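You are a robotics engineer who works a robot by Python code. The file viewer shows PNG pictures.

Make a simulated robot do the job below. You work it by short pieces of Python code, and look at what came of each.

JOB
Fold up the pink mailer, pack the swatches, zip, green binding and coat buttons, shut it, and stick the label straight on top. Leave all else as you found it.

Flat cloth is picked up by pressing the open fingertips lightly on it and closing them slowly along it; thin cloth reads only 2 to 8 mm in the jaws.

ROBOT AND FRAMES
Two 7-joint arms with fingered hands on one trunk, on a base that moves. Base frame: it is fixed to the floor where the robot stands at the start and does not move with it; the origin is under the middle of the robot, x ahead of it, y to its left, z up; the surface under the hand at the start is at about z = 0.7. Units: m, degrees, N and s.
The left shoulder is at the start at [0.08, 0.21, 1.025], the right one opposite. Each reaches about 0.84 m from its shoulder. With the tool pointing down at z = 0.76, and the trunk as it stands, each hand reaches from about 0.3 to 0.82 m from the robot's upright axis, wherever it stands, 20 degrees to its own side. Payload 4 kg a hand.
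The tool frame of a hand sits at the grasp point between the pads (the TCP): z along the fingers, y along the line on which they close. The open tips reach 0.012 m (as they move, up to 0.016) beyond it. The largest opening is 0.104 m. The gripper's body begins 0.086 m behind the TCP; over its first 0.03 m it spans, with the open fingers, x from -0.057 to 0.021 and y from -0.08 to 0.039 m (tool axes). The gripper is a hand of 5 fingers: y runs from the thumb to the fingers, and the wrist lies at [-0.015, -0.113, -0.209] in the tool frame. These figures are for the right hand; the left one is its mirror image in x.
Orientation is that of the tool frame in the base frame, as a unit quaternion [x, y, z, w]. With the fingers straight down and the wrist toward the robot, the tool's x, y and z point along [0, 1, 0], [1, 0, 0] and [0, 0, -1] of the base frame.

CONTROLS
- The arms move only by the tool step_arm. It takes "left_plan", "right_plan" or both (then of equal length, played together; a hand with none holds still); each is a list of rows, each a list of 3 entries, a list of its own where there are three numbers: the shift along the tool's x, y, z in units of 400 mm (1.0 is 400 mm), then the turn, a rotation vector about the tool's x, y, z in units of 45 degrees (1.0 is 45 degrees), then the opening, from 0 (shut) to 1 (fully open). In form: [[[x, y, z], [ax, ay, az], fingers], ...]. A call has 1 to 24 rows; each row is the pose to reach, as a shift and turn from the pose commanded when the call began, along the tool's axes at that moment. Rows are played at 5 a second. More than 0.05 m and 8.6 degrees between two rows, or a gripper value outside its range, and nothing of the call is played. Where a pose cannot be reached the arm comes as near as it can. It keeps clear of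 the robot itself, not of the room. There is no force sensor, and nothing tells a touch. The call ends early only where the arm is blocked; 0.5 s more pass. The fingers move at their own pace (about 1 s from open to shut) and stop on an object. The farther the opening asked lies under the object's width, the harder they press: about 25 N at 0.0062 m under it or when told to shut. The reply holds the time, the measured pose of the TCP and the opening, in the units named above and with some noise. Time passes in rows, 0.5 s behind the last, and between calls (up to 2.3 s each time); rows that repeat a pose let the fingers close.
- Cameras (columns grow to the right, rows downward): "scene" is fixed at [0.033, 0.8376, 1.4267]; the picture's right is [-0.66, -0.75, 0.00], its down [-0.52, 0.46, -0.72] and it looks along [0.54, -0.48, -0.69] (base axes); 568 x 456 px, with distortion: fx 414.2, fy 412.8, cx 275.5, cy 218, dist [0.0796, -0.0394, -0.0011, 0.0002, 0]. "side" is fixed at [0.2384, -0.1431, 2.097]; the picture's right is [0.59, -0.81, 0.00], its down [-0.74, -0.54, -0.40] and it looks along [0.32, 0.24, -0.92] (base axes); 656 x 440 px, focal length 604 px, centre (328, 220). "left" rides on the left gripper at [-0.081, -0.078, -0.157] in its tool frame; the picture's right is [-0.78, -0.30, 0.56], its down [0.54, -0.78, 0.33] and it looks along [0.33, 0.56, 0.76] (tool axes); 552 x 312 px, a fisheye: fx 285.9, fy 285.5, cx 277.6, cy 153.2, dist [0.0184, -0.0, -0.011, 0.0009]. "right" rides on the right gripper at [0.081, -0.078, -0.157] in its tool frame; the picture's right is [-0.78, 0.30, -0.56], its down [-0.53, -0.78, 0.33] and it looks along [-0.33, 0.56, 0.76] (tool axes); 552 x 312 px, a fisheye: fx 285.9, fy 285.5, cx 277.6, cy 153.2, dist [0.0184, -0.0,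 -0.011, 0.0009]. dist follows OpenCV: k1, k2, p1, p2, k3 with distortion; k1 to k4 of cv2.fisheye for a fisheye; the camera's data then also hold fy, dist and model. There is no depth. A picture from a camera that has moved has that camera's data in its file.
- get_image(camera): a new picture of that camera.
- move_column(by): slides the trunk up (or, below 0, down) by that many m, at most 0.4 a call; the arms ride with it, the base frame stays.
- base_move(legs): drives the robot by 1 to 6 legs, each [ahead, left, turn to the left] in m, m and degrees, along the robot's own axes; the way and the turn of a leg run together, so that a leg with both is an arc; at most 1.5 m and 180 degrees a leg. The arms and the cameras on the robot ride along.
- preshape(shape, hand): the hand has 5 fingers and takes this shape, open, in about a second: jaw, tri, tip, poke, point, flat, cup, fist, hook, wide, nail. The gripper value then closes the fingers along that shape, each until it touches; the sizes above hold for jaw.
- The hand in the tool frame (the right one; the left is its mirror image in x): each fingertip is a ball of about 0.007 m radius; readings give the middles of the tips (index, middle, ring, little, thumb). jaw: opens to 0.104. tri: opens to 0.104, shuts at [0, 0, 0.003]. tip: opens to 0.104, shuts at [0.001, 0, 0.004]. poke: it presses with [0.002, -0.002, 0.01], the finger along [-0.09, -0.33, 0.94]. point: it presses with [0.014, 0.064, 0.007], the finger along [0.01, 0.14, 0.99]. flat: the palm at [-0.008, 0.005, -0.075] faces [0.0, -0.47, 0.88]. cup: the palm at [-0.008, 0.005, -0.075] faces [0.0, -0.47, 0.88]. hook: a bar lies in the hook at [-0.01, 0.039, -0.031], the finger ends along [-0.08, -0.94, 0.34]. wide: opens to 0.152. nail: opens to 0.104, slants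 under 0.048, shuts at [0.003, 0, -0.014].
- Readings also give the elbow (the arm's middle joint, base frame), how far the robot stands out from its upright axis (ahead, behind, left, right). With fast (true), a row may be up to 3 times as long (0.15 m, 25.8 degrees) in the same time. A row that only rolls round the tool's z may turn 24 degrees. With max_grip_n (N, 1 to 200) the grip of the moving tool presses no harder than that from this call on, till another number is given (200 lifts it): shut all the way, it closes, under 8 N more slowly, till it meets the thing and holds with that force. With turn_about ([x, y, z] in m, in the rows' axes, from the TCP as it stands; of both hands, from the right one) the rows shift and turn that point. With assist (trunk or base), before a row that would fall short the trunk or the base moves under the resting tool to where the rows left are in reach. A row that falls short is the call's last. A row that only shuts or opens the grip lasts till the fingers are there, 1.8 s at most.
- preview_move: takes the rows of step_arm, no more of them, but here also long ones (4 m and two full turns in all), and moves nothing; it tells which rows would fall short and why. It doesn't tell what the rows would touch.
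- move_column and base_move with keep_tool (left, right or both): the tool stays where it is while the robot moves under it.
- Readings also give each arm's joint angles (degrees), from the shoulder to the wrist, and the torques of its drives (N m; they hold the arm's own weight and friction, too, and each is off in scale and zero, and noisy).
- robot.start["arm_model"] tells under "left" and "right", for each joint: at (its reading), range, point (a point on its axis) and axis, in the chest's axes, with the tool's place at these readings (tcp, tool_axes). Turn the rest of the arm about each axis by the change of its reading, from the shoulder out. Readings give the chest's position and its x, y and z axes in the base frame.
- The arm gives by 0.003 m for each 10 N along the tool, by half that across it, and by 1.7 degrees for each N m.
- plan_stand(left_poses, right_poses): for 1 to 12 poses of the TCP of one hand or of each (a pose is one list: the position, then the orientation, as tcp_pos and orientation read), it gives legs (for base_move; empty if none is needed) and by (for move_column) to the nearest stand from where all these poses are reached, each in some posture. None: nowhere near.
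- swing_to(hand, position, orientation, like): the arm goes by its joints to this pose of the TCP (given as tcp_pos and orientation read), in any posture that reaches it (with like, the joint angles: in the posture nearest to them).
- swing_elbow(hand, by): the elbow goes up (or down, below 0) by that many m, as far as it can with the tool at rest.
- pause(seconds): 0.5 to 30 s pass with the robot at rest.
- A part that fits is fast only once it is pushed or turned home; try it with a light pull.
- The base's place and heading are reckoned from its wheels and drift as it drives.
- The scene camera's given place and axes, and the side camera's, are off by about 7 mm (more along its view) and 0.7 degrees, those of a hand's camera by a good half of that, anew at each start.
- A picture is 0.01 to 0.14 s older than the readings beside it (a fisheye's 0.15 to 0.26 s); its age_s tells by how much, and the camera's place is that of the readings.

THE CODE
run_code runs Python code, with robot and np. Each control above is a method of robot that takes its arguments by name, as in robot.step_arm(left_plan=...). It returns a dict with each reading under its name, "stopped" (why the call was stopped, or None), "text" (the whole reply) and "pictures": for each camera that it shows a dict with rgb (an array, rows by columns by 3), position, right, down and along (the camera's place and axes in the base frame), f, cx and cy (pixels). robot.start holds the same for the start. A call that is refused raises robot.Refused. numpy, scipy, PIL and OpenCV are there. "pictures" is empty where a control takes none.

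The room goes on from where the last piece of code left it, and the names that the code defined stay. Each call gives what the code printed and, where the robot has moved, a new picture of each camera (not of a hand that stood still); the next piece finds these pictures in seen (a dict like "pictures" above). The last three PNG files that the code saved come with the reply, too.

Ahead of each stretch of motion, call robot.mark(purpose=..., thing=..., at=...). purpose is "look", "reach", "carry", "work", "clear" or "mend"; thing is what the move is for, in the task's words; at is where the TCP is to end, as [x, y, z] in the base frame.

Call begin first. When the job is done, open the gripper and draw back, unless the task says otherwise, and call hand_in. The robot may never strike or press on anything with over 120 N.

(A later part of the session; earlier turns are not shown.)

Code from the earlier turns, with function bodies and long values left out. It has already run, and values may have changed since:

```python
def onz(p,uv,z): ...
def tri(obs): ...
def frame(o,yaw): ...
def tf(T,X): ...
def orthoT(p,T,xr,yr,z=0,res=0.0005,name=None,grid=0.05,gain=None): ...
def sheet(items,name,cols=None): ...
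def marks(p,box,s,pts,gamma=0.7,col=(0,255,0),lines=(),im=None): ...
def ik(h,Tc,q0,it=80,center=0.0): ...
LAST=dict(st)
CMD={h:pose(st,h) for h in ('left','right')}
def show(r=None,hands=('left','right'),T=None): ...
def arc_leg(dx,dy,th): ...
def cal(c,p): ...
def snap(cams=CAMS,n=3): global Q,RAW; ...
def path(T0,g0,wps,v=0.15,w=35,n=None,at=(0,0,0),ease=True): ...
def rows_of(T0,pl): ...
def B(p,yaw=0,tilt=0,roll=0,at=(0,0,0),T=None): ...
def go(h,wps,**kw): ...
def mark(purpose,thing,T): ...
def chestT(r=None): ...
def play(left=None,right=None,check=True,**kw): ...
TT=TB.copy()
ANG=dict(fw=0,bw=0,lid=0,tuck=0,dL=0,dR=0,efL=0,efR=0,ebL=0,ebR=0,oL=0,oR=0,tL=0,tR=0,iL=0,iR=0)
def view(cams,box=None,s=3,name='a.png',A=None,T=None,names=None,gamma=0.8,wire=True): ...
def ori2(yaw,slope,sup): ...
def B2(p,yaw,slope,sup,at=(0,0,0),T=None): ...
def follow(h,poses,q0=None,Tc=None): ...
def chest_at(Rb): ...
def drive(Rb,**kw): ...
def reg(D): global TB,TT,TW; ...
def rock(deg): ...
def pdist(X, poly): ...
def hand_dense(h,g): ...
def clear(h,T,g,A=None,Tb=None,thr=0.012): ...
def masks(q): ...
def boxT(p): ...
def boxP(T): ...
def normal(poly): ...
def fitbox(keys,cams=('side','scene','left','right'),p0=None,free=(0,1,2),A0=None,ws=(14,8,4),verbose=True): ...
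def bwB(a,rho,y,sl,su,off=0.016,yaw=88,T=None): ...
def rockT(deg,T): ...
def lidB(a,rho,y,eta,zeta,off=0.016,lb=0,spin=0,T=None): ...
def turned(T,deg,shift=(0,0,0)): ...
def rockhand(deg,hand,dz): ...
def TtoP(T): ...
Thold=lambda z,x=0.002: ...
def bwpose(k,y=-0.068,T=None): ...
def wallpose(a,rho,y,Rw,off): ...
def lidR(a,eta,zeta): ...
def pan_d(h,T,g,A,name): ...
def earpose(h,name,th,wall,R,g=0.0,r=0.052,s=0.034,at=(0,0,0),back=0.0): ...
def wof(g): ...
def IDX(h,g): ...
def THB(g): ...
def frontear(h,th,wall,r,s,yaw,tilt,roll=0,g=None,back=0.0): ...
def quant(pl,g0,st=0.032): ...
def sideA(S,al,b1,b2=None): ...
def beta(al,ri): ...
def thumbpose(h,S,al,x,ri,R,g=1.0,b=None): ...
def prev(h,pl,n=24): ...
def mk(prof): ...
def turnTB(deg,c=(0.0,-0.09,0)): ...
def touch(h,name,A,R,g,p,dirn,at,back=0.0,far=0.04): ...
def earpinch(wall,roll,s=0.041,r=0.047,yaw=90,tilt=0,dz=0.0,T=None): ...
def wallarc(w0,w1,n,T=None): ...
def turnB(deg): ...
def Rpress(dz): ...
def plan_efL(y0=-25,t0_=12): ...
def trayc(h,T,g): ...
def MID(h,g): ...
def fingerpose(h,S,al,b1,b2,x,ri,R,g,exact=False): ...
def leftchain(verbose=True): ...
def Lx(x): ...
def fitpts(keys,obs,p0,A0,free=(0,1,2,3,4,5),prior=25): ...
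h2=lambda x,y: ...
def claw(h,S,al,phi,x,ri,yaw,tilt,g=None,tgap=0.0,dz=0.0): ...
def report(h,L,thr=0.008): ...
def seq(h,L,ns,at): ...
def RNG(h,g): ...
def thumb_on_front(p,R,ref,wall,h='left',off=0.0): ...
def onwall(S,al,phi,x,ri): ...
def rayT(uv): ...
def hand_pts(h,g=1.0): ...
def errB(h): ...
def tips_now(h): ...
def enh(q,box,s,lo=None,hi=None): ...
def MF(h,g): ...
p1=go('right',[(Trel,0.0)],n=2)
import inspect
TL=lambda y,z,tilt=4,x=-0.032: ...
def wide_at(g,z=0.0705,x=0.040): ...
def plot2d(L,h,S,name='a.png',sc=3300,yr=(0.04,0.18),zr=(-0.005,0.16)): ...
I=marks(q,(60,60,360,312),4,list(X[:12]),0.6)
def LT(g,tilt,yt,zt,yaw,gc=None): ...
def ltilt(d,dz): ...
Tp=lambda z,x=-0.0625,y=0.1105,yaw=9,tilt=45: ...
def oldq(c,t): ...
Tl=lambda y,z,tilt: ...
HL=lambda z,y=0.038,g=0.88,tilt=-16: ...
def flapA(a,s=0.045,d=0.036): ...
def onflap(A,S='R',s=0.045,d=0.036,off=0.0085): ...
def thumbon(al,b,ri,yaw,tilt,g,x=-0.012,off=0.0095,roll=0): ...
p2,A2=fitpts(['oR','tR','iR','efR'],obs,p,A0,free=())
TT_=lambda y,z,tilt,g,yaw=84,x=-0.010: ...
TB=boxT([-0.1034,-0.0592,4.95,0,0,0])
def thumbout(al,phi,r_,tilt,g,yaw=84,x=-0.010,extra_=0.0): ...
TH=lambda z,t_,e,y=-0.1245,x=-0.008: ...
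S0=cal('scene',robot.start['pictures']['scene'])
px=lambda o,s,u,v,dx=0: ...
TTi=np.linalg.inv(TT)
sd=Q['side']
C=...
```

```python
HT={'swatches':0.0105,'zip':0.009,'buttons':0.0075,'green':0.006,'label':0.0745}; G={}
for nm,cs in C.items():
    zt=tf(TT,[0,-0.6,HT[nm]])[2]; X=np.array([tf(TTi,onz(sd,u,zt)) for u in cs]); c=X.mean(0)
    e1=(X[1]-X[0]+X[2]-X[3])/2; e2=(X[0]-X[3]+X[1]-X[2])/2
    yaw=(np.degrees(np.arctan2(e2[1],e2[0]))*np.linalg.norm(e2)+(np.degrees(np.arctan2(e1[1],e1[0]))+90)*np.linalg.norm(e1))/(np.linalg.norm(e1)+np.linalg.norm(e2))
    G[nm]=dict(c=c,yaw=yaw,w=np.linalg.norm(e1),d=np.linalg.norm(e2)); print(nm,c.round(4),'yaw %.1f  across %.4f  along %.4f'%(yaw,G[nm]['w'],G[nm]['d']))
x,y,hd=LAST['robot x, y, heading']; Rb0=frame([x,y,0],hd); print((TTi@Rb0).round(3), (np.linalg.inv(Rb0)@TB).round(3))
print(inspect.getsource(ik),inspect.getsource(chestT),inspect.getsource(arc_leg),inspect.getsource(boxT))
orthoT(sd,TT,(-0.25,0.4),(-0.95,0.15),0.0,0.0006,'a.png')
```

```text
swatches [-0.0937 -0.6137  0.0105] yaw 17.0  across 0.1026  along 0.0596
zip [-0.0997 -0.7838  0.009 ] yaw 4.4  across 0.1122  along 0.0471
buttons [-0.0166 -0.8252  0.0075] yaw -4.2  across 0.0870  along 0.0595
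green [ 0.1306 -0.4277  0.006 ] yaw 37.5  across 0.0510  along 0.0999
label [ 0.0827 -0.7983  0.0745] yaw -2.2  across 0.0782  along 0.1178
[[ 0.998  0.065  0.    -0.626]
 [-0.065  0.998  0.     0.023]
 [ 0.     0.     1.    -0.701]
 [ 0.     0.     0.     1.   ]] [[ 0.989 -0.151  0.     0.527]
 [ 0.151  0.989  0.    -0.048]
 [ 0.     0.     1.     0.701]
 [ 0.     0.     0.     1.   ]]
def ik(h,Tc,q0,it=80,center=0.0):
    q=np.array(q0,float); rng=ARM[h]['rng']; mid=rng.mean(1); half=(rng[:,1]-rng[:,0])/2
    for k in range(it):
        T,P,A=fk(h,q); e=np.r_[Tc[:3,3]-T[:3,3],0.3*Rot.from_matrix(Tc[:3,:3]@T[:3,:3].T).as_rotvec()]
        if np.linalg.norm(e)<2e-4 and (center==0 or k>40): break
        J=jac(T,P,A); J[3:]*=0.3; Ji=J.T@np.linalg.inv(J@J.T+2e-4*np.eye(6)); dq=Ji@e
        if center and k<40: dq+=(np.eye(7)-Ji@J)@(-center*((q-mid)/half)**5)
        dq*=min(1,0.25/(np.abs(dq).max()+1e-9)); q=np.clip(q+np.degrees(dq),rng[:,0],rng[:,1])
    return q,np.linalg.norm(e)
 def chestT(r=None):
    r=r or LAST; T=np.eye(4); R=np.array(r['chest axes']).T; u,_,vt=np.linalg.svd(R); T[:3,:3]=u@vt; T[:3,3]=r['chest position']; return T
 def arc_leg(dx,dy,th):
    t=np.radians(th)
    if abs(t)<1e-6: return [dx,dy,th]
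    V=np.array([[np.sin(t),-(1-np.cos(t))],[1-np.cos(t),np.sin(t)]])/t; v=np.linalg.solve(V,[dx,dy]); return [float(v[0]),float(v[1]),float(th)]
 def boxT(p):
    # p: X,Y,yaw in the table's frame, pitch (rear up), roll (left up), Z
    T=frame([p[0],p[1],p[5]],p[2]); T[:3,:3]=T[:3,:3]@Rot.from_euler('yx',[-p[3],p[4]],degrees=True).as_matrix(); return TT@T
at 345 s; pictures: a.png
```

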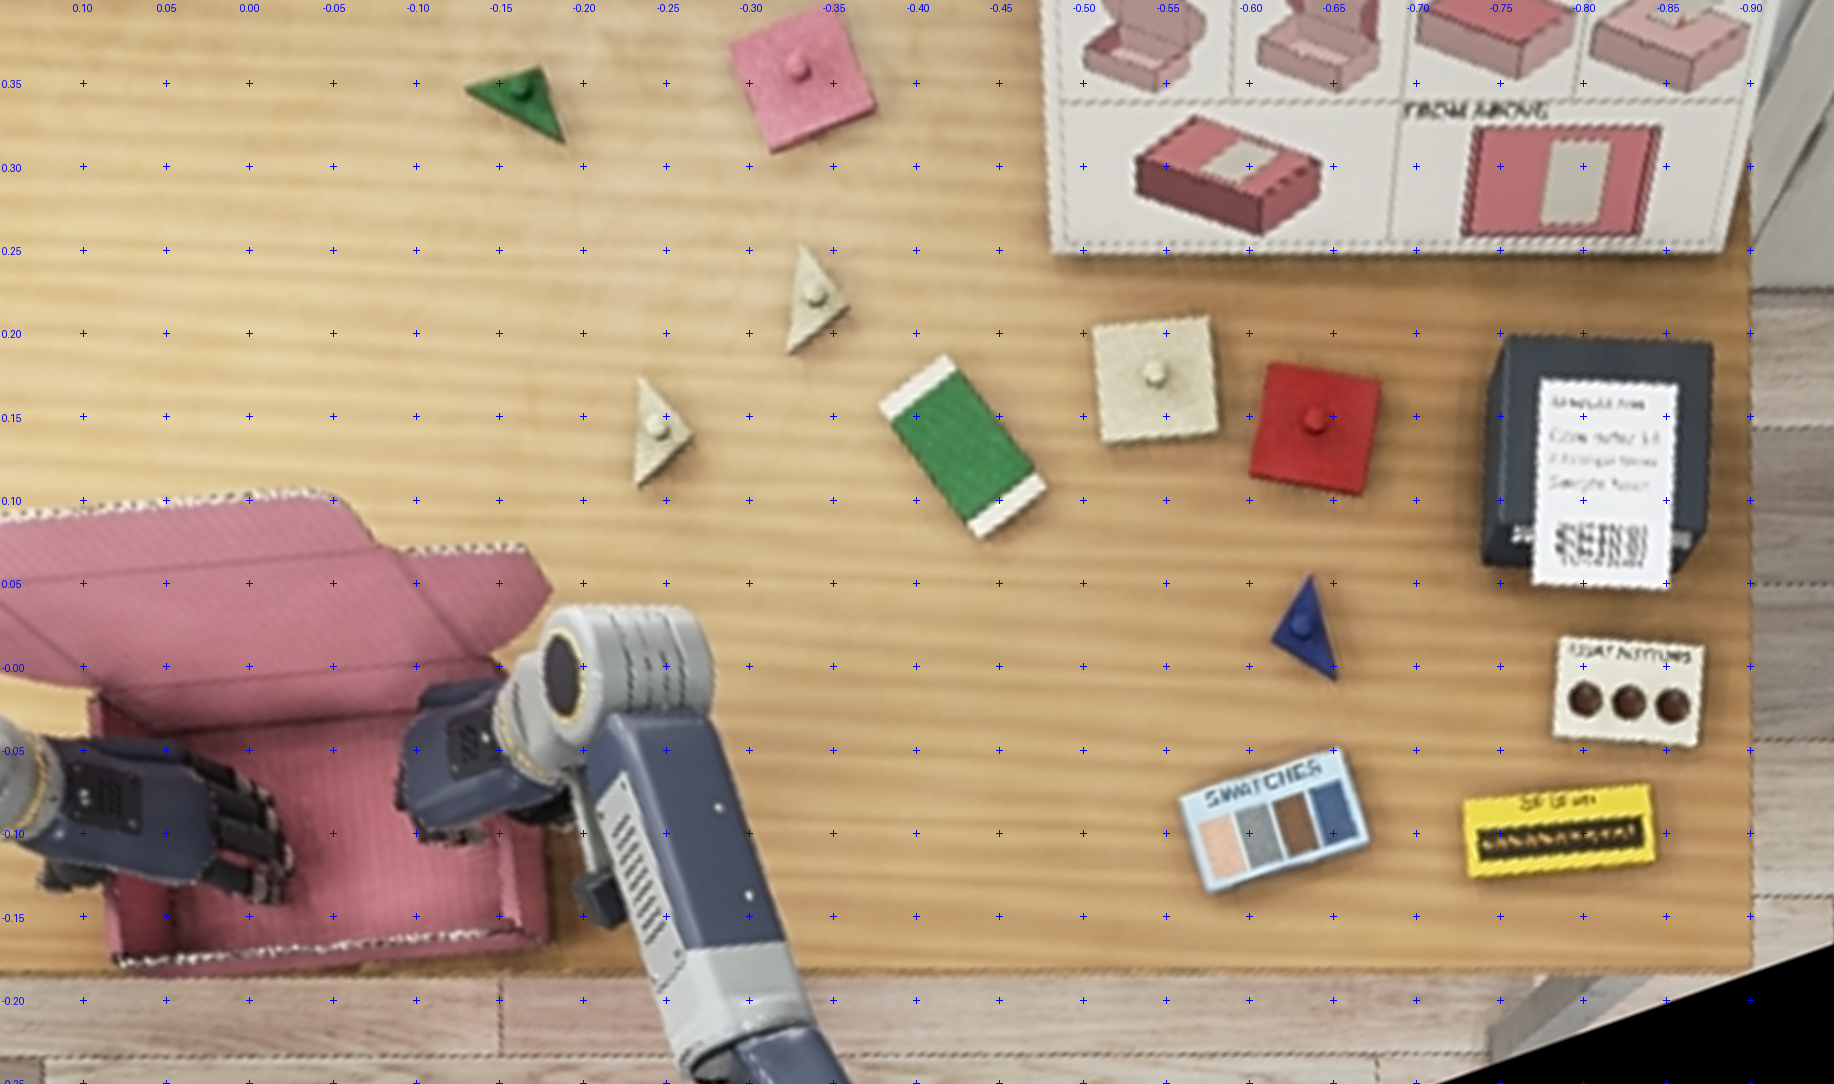

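```python
REL=np.linalg.inv(Rb0)@TB; CH=np.linalg.inv(Rb0)@chestT()
def TTp(p,yaw,tilt=0,roll=0,at=(0,0,0)): return B(p,yaw,tilt,roll,at,T=TT)
def picks():
    return {'swatches':TTp([*G['swatches']['c'][:2],0.01],17),'zip':TTp([*G['zip']['c'][:2],0.01],4.4),'green':TTp([*G['green']['c'][:2],0.01],-52.5),'buttons':TTp([*G['buttons']['c'][:2],0.01],-94),
            'label':TTp([0.04,-0.797,0.075],-2,60),'label2':TTp([0.045,-0.797,0.078],-92,0)}
q00=[10,15,-20,105,0,-75,0]
for bx,by,hd_ in ((-0.03,-0.08,17),(-0.03,-0.10,10),(-0.04,-0.12,8),(-0.04,-0.10,14)):
    Rb=TT@frame([0,0,-0.7007],hd_); Rb[:3,3]=tf(TT,[bx,by,0])-Rb[:3,:3]@REL[:3,3]; Tb=Rb@REL; Tc=np.linalg.inv(Rb@CH)
    print('stand',tf(TTi,Rb[:3,3]).round(3),hd_,'box',np.round(boxP(Tb),3)[:3])
    L_=dict(picks(),place=B((0.0,0,0.02),0,T=Tb),place2=B((0.0,0,0.04),-80,T=Tb))
    for nm,T in L_.items():
        q,e=ik('right',Tc@T,q00,center=0.05,it=120); print('   ',nm,q.round(0),'%.3f'%e)
```

```text
stand [-0.548 -0.188 -0.701] 17 box [-0.03  -0.08  25.668]
    swatches [  60.   22.   15.   91.   30. -100.  -66.] 0.000
    zip [ 73.  45.  21.  58.  21. -92. -74.] 0.000
    green [ 15.  39.  -1.  66. -29. -83.  53.] 0.000
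    buttons [ 52.  51.  17.  46. -41. -71.  50.] 0.000
    label [  72.   44.   30.   33.   81.  -72. -109.] 0.000
    label2 [ 48.  61.  13.  41. -41. -78.  52.] 0.000
    place [ -3.  24. -25.  93.  -2. -79.  19.] 0.000
    place2 [ -33.   44.   -2.   63.  -37. -114.   92.] 0.000
stand [-0.557 -0.144 -0.701] 10 box [-0.03  -0.1   18.668]
    swatches [ 58.  29.   8.  81.  31. -96. -65.] 0.000
    zip [ 69.  53.  13.  44.  25. -84. -73.] 0.000
    green [ 13.  45.  -4.  56. -27. -78.  53.] 0.000
    buttons [ 50.  63.  11.  25. -40. -65.  58.] 0.000
    label [  72.   59.   24.    5.   87.  -69. -122.] 0.000
    label2 [ 45.  75.   7.  14. -39. -69.  61.] 0.000
    place [ -3.  24. -25.  93.  -2. -79.  19.] 0.000
    place2 [ -33.   44.   -2.   63.  -37. -114.   92.] 0.000
stand [-0.568 -0.146 -0.701] 8 box [-0.04  -0.12  16.668]
    swatches [ 55.  30.   5.  79.  32. -94. -62.] 0.000
    zip [ 66.  53.  11.  42.  26. -82. -71.] 0.000
    green [ 10.  49.  -5.  50. -26. -76.  55.] 0.000
    buttons [ 47.  67.   8.  18. -40. -63.  62.] 0.000
    label [  69.   62.   22.    2.   90.  -67. -126.] 0.020
    label2 [ 43.  83.   4.   2. -39. -64.  68.] 0.029
    place [ -3.  24. -25.  93.  -2. -79.  19.] 0.000
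    place2 [ -33.   44.   -2.   63.  -37. -114.   92.] 0.000
stand [-0.563 -0.181 -0.701] 14 box [-0.04  -0.1   22.668]
    swatches [ 58.  25.  11.  88.  30. -97. -63.] 0.000
    zip [ 70.  47.  17.  55.  23. -88. -71.] 0.000
    green [ 13.  43.  -3.  59. -28. -80.  55.] 0.000
    buttons [ 50.  56.  14.  38. -41. -70.  55.] 0.000
    label [  69.   47.   26.   28.   85.  -69. -112.] 0.000
    label2 [ 46.  67.  10.  31. -40. -76.  57.] 0.000
    place [ -3.  24. -25.  93.  -2. -79.  19.] 0.000
    place2 [ -33.   44.   -2.   63.  -37. -114.   92.] 0.000
at 345 s; pictures: none, as the robot has not moved
```

```python
TB=boxT([-0.1034,-0.0592,4.95,0,0,0]); TB2=boxT([-0.045,-0.11,16,0,0,0])
Rb1=TT@frame([-0.53,-0.27,-0.7007],17)
ride=Rb0@np.linalg.inv(Rb1)      # pose before the drive that becomes the given pose after it
Lrest=ride@B((-0.07,0.24,0.15),-45,5,T=TB2); print((np.linalg.inv(TB)@Lrest)[:3,3].round(3))
Lup=B((-0.024,0.104,0.085),-91,-10,-2); Lup2=B((-0.04,0.135,0.135),-80,-2)
pL=go('left',[(Lup,1.0),(Lup2,0.9),(Lrest,0.6)],v=0.14,w=30); print(len(pL),prev('left',pL),[clear('left',T,g,thr=0.003) for T,g in pL[:9]])
Tg=B((-0.006,-0.1135,0.034),90,-2); Tg2=TB2@np.linalg.inv(TB)@Tg
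Rover=ride@TTp([-0.075,-0.50,0.14],30,3); print((np.linalg.inv(TB2)@Rover)[:3,3].round(3))
pR=[(B((-0.007,-0.1125,0.037),90,-1),0.25),(Tg,0.12),(Tg,0.0),(Tg,0.0),(Tg,0.0),(Tg,0.0)]+path(Tg,0,[(Tg2,0)],n=7)
Tr_up=B((-0.012,-0.1135,0.11),86,0,T=TB2)
pR2=[(Tg2,0.2),(Tg2,0.36)]+path(Tg2,0.36,[(Tr_up,0.5),(Rover,0.85)],v=0.17,w=38)
print(len(pR),len(pR2),prev('right',pR+pR2),[clear('right',T,g,Tb=TB2,thr=0.004) for T,g in pR2])
follow('left',[T for T,g in pL[::4]])
```

```text
[-0.036  0.309  0.15 ]
13 every row is in reach [{}, {}, {}, {}, {}, {}, {}, {}, {}]
[-0.295 -0.169  0.14 ]
13 20 right hand would fall short: row 10, 11 (row 10: joint 4 at its end (1 is at the shoulder); short by 0.008 m and 1.0 degrees; another posture of the arm reaches the last pose; with assist the robot looks for a place from which the rows are in reach) [{'iR': (4, '1')}, {}, {}, {}, {}, {}, {}, {}, {}, {}, {}, {}, {}, {}, {}, {}, {}, {}, {}, {}]
[  17.  101. -128.   76.  -44.   43.  131.] 0.0000 elbow [0.35 0.31 0.07]
[  33.  113. -120.   94.  -39.   34.  135.] 0.0000 elbow [0.3  0.37 0.13]
[  55.  118. -118.  108.  -37.   23.  136.] 0.0000 elbow [0.21 0.43 0.15]
[  76.  114. -114.  108.  -36.   26.  128.] 0.0000 elbow [0.13 0.48 0.13]
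at 345 s; pictures: scene, side
```

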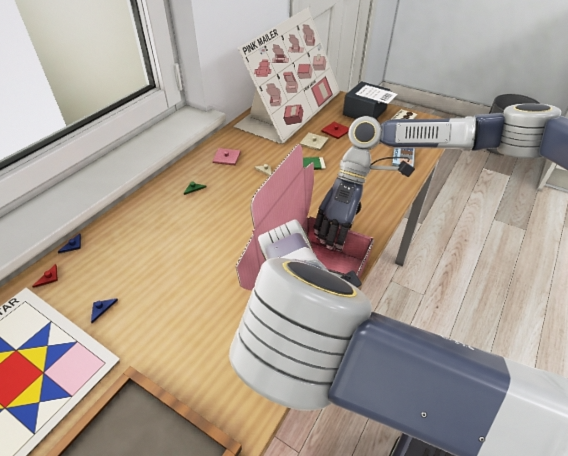

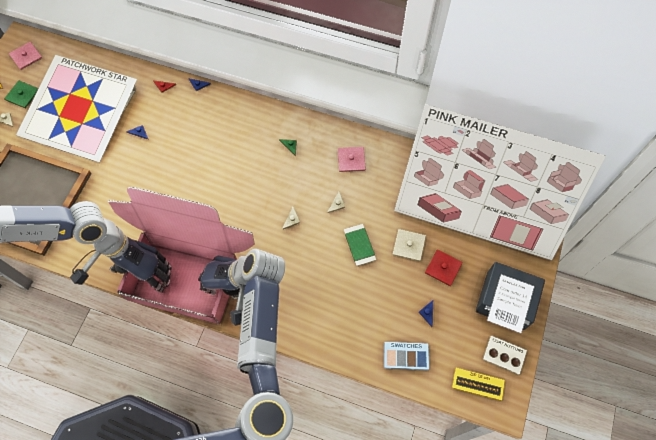

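```python
TB2=boxT([-0.056,-0.105,12,0,0,0]); Rb1=TT@frame([-0.54,-0.262,-0.7007],15); ride=Rb0@np.linalg.inv(Rb1)
Lrest=ride@B((-0.07,0.23,0.15),-45,5,T=TB2)
pL=go('left',[(Lup,1.0),(Lup2,0.9),(Lrest,0.6)],v=0.14,w=30)
Tg=B((-0.009,-0.1135,0.034),89,-5); Tg2=TB2@np.linalg.inv(TB)@Tg
Rover=ride@TTp([-0.075,-0.50,0.14],30,3)
pR=[(B((-0.008,-0.1125,0.037),90,-2),0.25),(Tg,0.12),(Tg,0.0),(Tg,0.0),(Tg,0.0),(Tg,0.0)]+path(Tg,0,[(Tg2,0)],n=6)
Tr_up=B((-0.02,-0.1135,0.11),80,-2,T=TB2)
pR2=[(Tg2,0.2),(Tg2,0.36)]+path(Tg2,0.36,[(Tr_up,0.5),(Rover,0.85)],v=0.17,w=38)
s1,s2=prev('right',pR+pR2),prev('left',pL); print(len(pL),len(pR),len(pR2),s1,s2)
if 'short' not in s1+s2:
    mark('carry','pink mailer, slid away from the table edge',Tg2)
    r=play(pL,pR,max_grip_n=15); show(T=TB2)
    snap(); p,A=fitbox(['bw','lid','dR','dL'],p0=boxP(TB2),ws=(16,10,6,4))
    view(['side','scene'],s=3.5,A=A,T=boxT(p),name='b.png'); view(['left'],box=[(0,0,552,312)],s=2.5,A=A,T=boxT(p),name='a.png')
```

```text
14 12 18 every row is in reach every row is in reach
t 349.5 stopped None ["left joints allow a turn about the tool's z of: [220.0, -10.0]", "right joints allow a turn about the tool's z of: [70.0, -10.0]"]
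  left tcp [-0.0266  0.3729  0.1517] err mm [0.6 1.5 1.7] deg 0.4 w 0.0622 q [ 81  95 -98 106 -64  43 144] tau [-0.7 10.7  5.4  0.6  0.2 -0.7  0.1]
  right tcp [-0.0061 -0.112   0.0342] err mm [2.9 1.5 0.2] deg 0.3 w 0.0021 q [  22   77  -87   27  113  -86 -103] tau [ 0.4 15.9  2.5  0.3  0.2  0.3  0. ]
pose [-0.0444 -0.1067  6.7557  0.      0.      0.    ] {'bw': (85.3, 16), 'lid': (-0.0, 9), 'dR': (-6.0, 36), 'dL': (-0.5, 94)} n {'side': 199, 'scene': 236, 'left': 114, 'right': 118} med 0.48
at 350 s; pictures: scene, right, left, side, b.png, a.png
```

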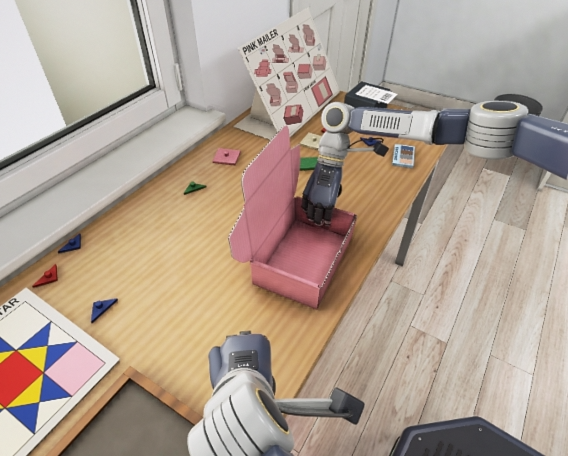

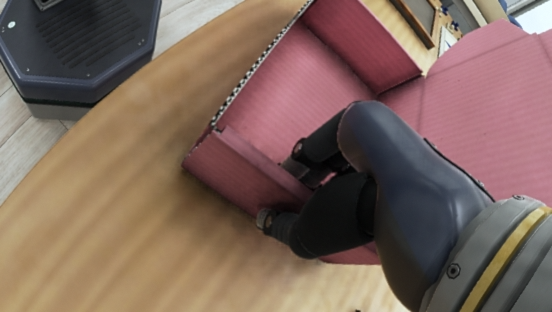

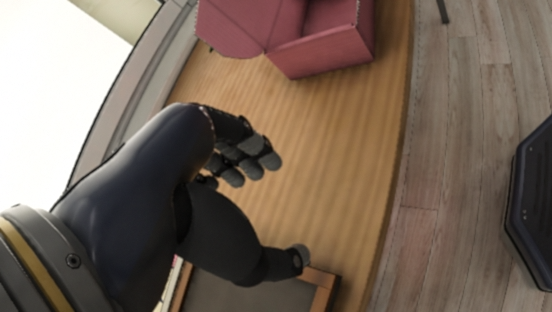

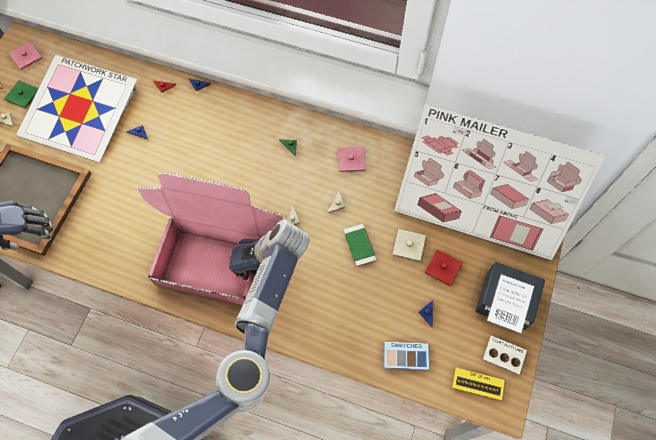

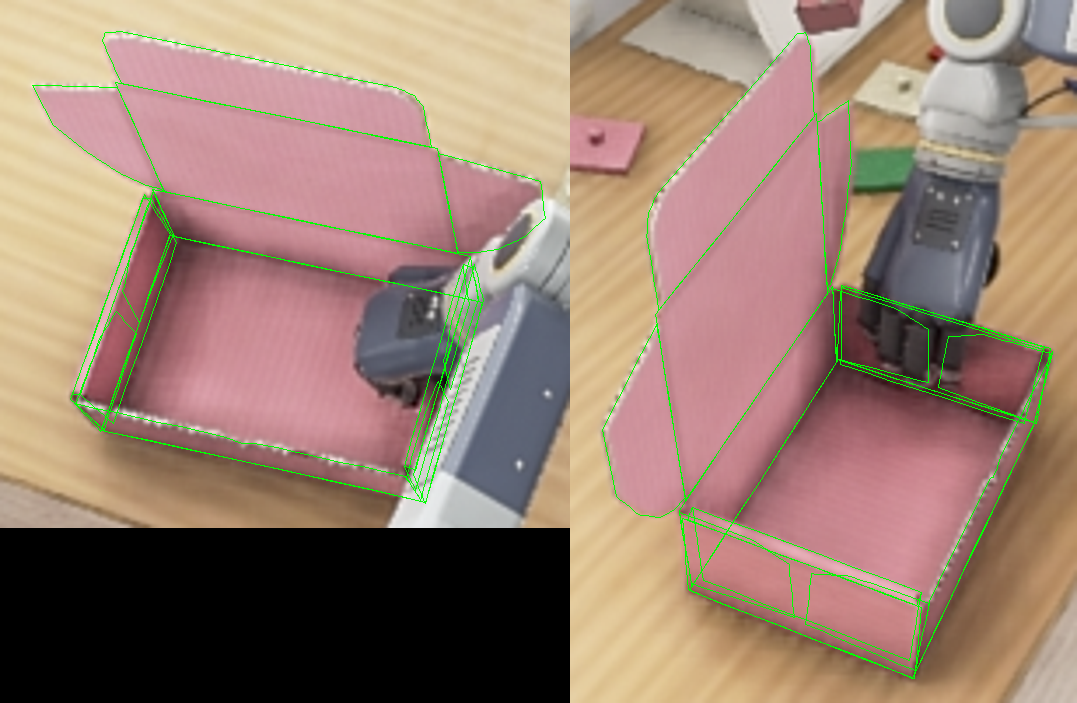

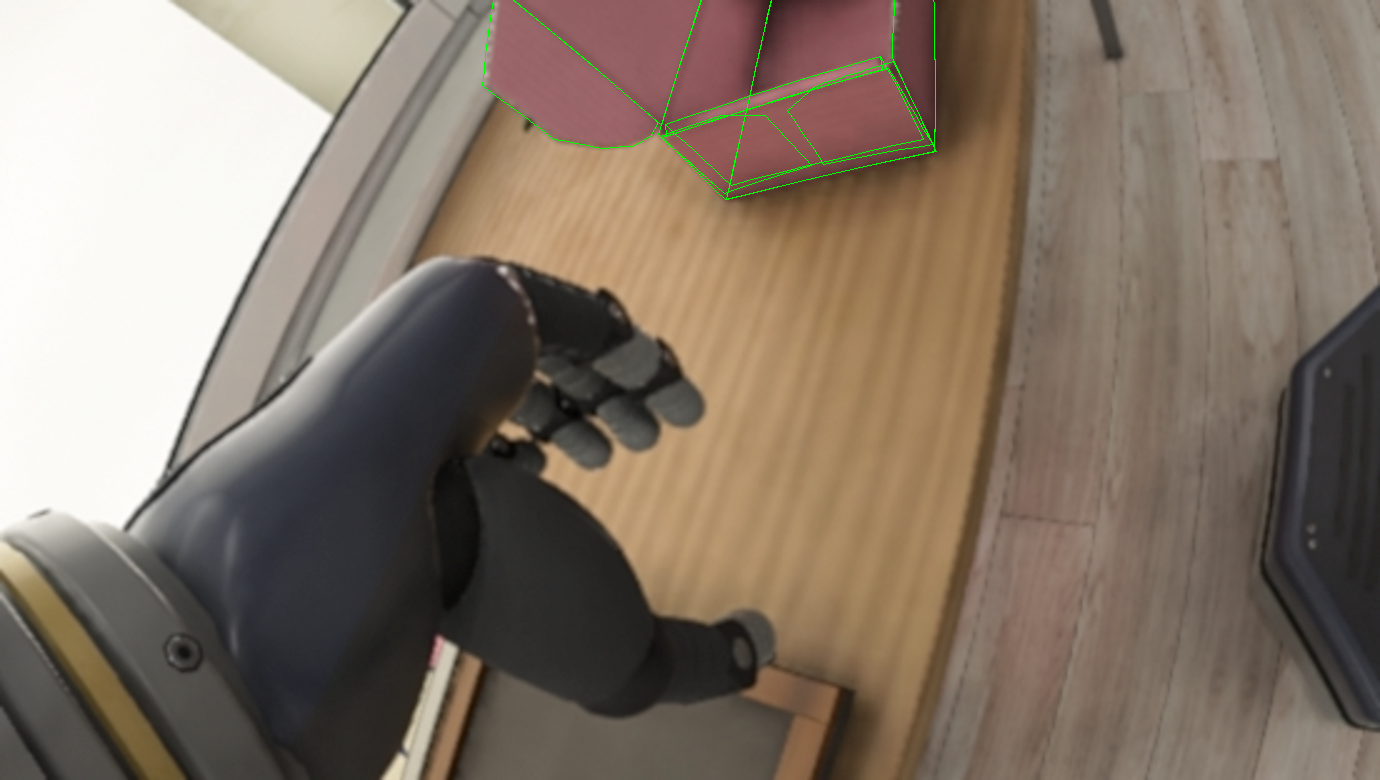

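```python
TB=boxT(p); ANG.update(bw=85,lid=0,dR=-6,dL=-0.5)
Rb1=TT@frame([-0.53,-0.265,-0.7007],13); ride=Rb0@np.linalg.inv(Rb1)
Rover=ride@TTp([-0.10,-0.56,0.12],24,2); print((np.linalg.inv(TB)@Rover)[:3,3].round(3))
Tg2=CMD['right'].copy(); Tr_up=B((-0.02,-0.1135,0.11),82,-2)
pR2=[(Tg2,0.2),(Tg2,0.36)]+path(Tg2,0.36,[(Tr_up,0.5),(Rover,0.85)],v=0.17,w=38)
s1=prev('right',pR2); print(len(pR2),s1,[clear('right',T,g,thr=0.003) for T,g in pR2[:9]])
mark('reach','swatches',picks()['swatches'])
play(right=pR2)
r=drive(Rb1); show()
snap(n=5)
p1,A=fitbox(['bw','lid','dR','dL'],cams=('side','scene'),ws=(8,4)); p2,A2=fitbox([],cams=('left',),p0=p1,A0=A,ws=(20,12,8,4))
view(['left'],box=[(0,0,552,312)],s=2,A=A,T=boxT(p2),name='a.png')
I=marks(Q['right'],(0,0,552,312),2.5,[],0.8,lines=[[tf(TT,[*tf(TTi,onz(sd,u,tf(TT,[0,-0.6,HT[nm]])[2]))]) for u in C[nm]+C[nm][:1]] for nm in C]); I.save('b.png')
```

```text
[-0.285 -0.245  0.12 ]
18 right hand would fall short: row 18 (row 18: the arm would meet the robot's body; short by 0.014 m and 2.0 degrees; another posture of the arm reaches the last pose; with assist the robot looks for a place from which the rows are in reach) [{'oR': (2, '5-6'), 'tR': (2, '5-6')}, {}, {}, {}, {}, {}, {}, {}, {}]
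Traceback (most recent call last):
  File "code205", line 8, in <module>
    play(right=pR2)
    ~~~~^^^^^^^^^^^
  File "code17", line 17, in play
    if 'fall short' in t: raise RuntimeError('rows %d-%d not played: '%(a,b)+t.split('\n')[0])
                          ^^^^^^^^^^^^^^^^^^^^^^^^^^^^^^^^^^^^^^^^^^^^^^^^^^^^^^^^^^^^^^^^^^^^
RuntimeError: rows 0-18 not played: right hand would fall short: row 18 (row 18: the arm would meet the robot's body; short by 0.014 m and 2.0 degrees; another posture of the arm reaches the last pose; with assist the robot looks for a place from which the rows are in reach)
at 350 s; pictures: scene, side
```

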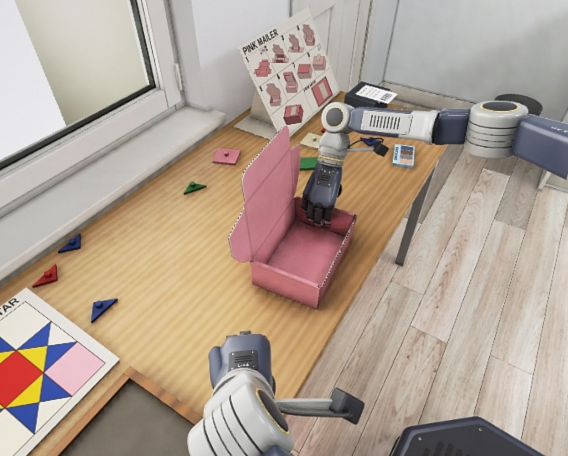

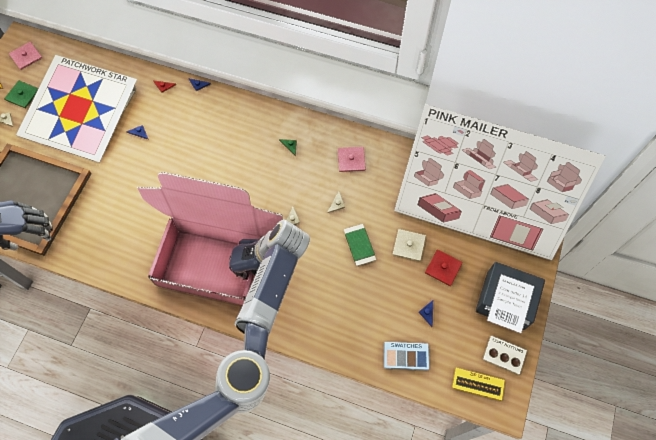

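```python
for sx,sy,hd_ in ((-0.53,-0.265,13),(-0.56,-0.265,10),(-0.57,-0.28,6)):
    Rb1=TT@frame([sx,sy,-0.7007],hd_); ride=Rb0@np.linalg.inv(Rb1)
    for ov in (TTp([-0.07,-0.58,0.12],17,2),TTp([-0.04,-0.50,0.12],10,2)):
        pl=path(Tg2,0.36,[(Tr_up,0.5),(ride@ov,0.85),(ride@picks()['swatches'],0.8)],v=0.17,w=38); print(sx,sy,hd_,len(pl),prev('right',pl)[:150])
t=robot.preview_move(right_plan=rows_of(CMD['right'],[pl[i] for i in range(0,len(pl),2)]))['text']; print(t[:900])
```

```text
-0.53 -0.265 13 21 every row is in reach
-0.53 -0.265 13 24 every row is in reach
-0.56 -0.265 10 21 every row is in reach
-0.56 -0.265 10 24 every row is in reach
-0.57 -0.28 6 20 every row is in reach
-0.57 -0.28 6 23 every row is in reach
every row is in reach
right fingertips at the last pose, as now bent (base frame): [[0.386, 0.055, 0.706], [0.393, 0.04, 0.706], [0.398, 0.025, 0.71], [0.402, 0.009, 0.722], [0.37, 0.044, 0.707]]
at 350 s; pictures: scene, side
```

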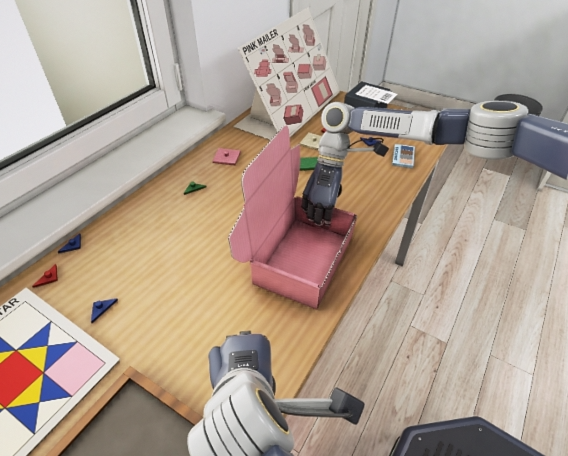

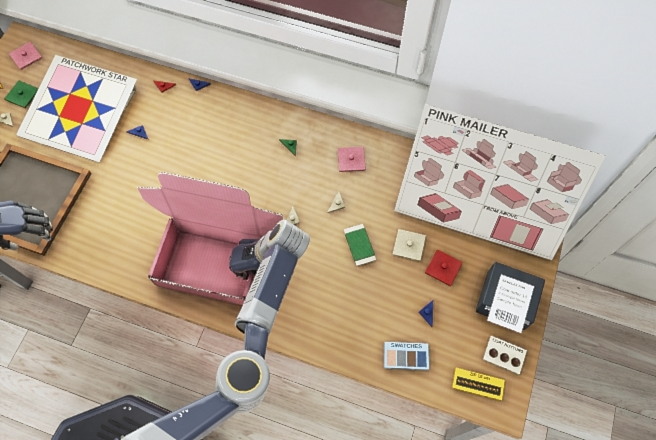

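```python
Rb1=TT@frame([-0.54,-0.27,-0.7007],11); ride=Rb0@np.linalg.inv(Rb1)
Rover=ride@TTp([-0.082,-0.60,0.095],17,0)
pR2=[(Tg2,0.2),(Tg2,0.36)]+path(Tg2,0.36,[(Tr_up,0.5),(Rover,0.85)],v=0.17,w=38)
s1=prev('right',pR2); print(len(pR2),s1)
mark('reach','swatches',picks()['swatches'])
play(right=pR2)
r=drive(Rb1); show()
snap(n=5)
p1,A=fitbox(['bw','lid','dR','dL'],cams=('side','scene'),ws=(8,4)); p2,A2=fitbox([],cams=('left',),p0=p1,A0=A,ws=(20,12,8,4))
view(['left'],box=[(0,0,552,312)],s=2,A=A,T=boxT(p2),name='a.png')
def rect(nm,z=None):
    g_=G[nm]; F=TT@frame([g_['c'][0],g_['c'][1],g_['c'][2] if z is None else z],g_['yaw']); a,b=g_['d']/2,g_['w']/2
    return tf(F,[[a,b,0],[a,-b,0],[-a,-b,0],[-a,b,0],[a,b,0]])
I=marks(Q['right'],(0,0,552,312),2.5,[],0.8,lines=[rect(nm) for nm in C]); I.save('b.png')
```

```text
19 every row is in reach
[0.0327, 0.0738, 27.3] []
t 357.2 stopped None []
  left tcp [-0.0843  0.197   0.1519] err mm [0. 0. 0.] deg 0.0 w 0.0628 q [ 81  95 -98 106 -65  43 145] tau [-0.8 10.7  5.4  1.   0.2 -0.8  0.1]
  right tcp [-0.0938 -0.4778  0.0961] err mm [0. 0. 0.] deg 0.0 w 0.0887 q [ 105   89 -105  111   82  -39    2] tau [-0.7  9.2  5.   0.   0.   0.9  0. ]
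pose [-0.044  -0.1069  6.7452  0.      0.      0.    ] {'bw': (85.3, 16), 'lid': (0.1, 8), 'dR': (-5.4, 45), 'dL': (-0.7, 49)} n {'side': 288, 'scene': 239} med 0.56
pose [-0.0485 -0.0972  7.0092  0.      0.      0.    ] {} n {'left': 147} med 0.31
at 357 s; pictures: scene, right, left, side, a.png, b.png
```

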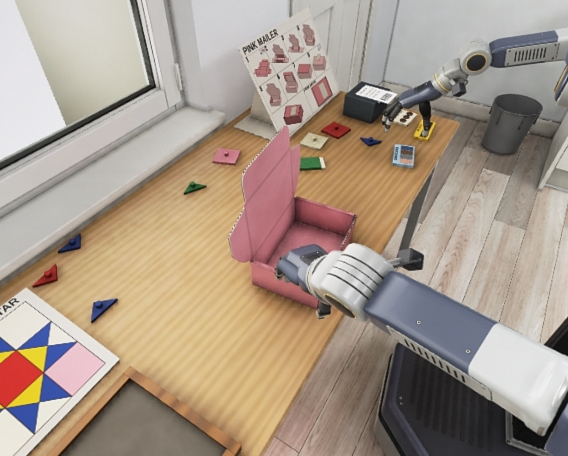

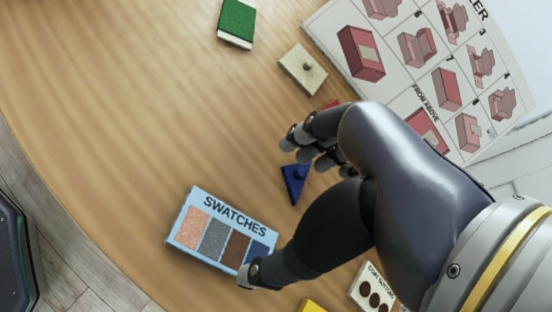

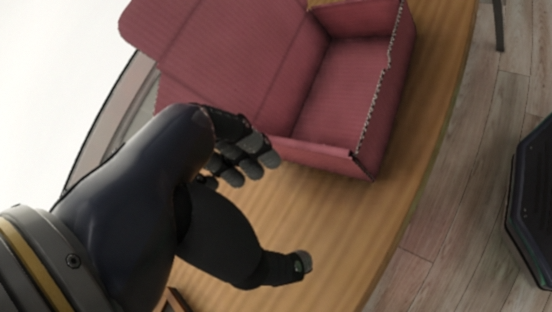

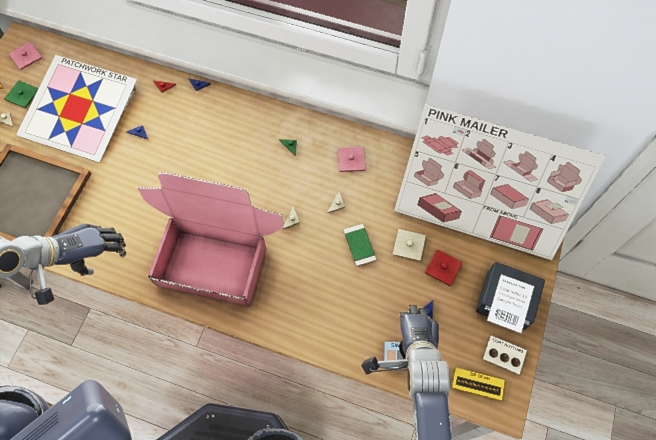

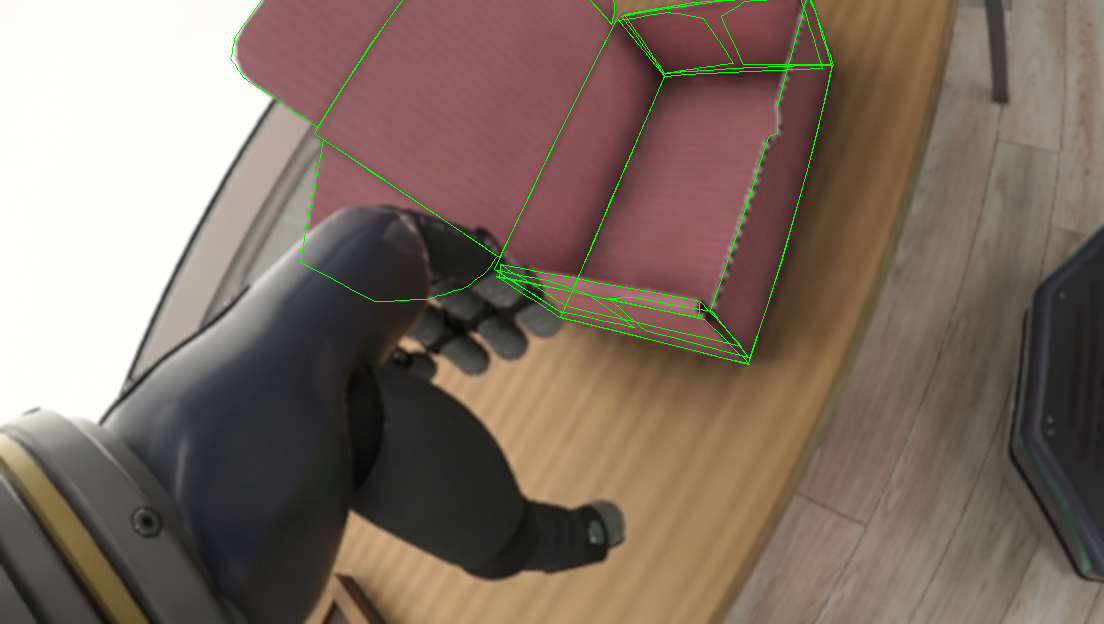

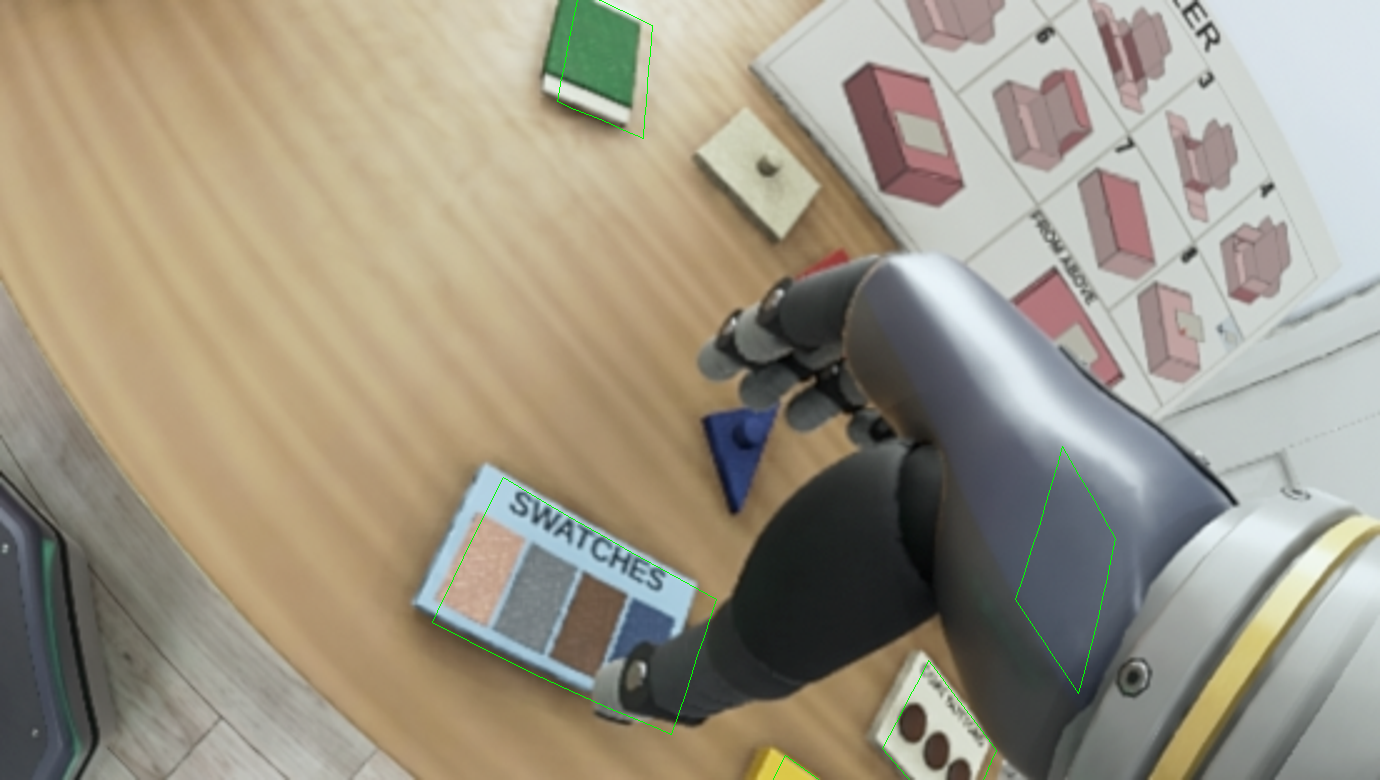

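```python
TB=boxT(p1); D=boxT(p2)@np.linalg.inv(boxT(p1)); reg(D); TTi=np.linalg.inv(TT); sd=Q['side']
qr=Q['right']
sheet([marks(qr,(155,175,290,285),7,[],0.8,lines=[rect('swatches')]),marks(qr,(205,0,270,60),8,[],0.8,lines=[rect('green')])],'a.png')
sheet([marks(qr,(290,250,410,312),10,[],0.8,lines=[rect('zip'),rect('buttons')])],'b.png')
sheet([enh(qr,(120,0,200,10),1),enh(qr,(320,0,530,180),7)],'c.png')
```

```text
at 357 s; pictures: a.png, b.png, c.png
```

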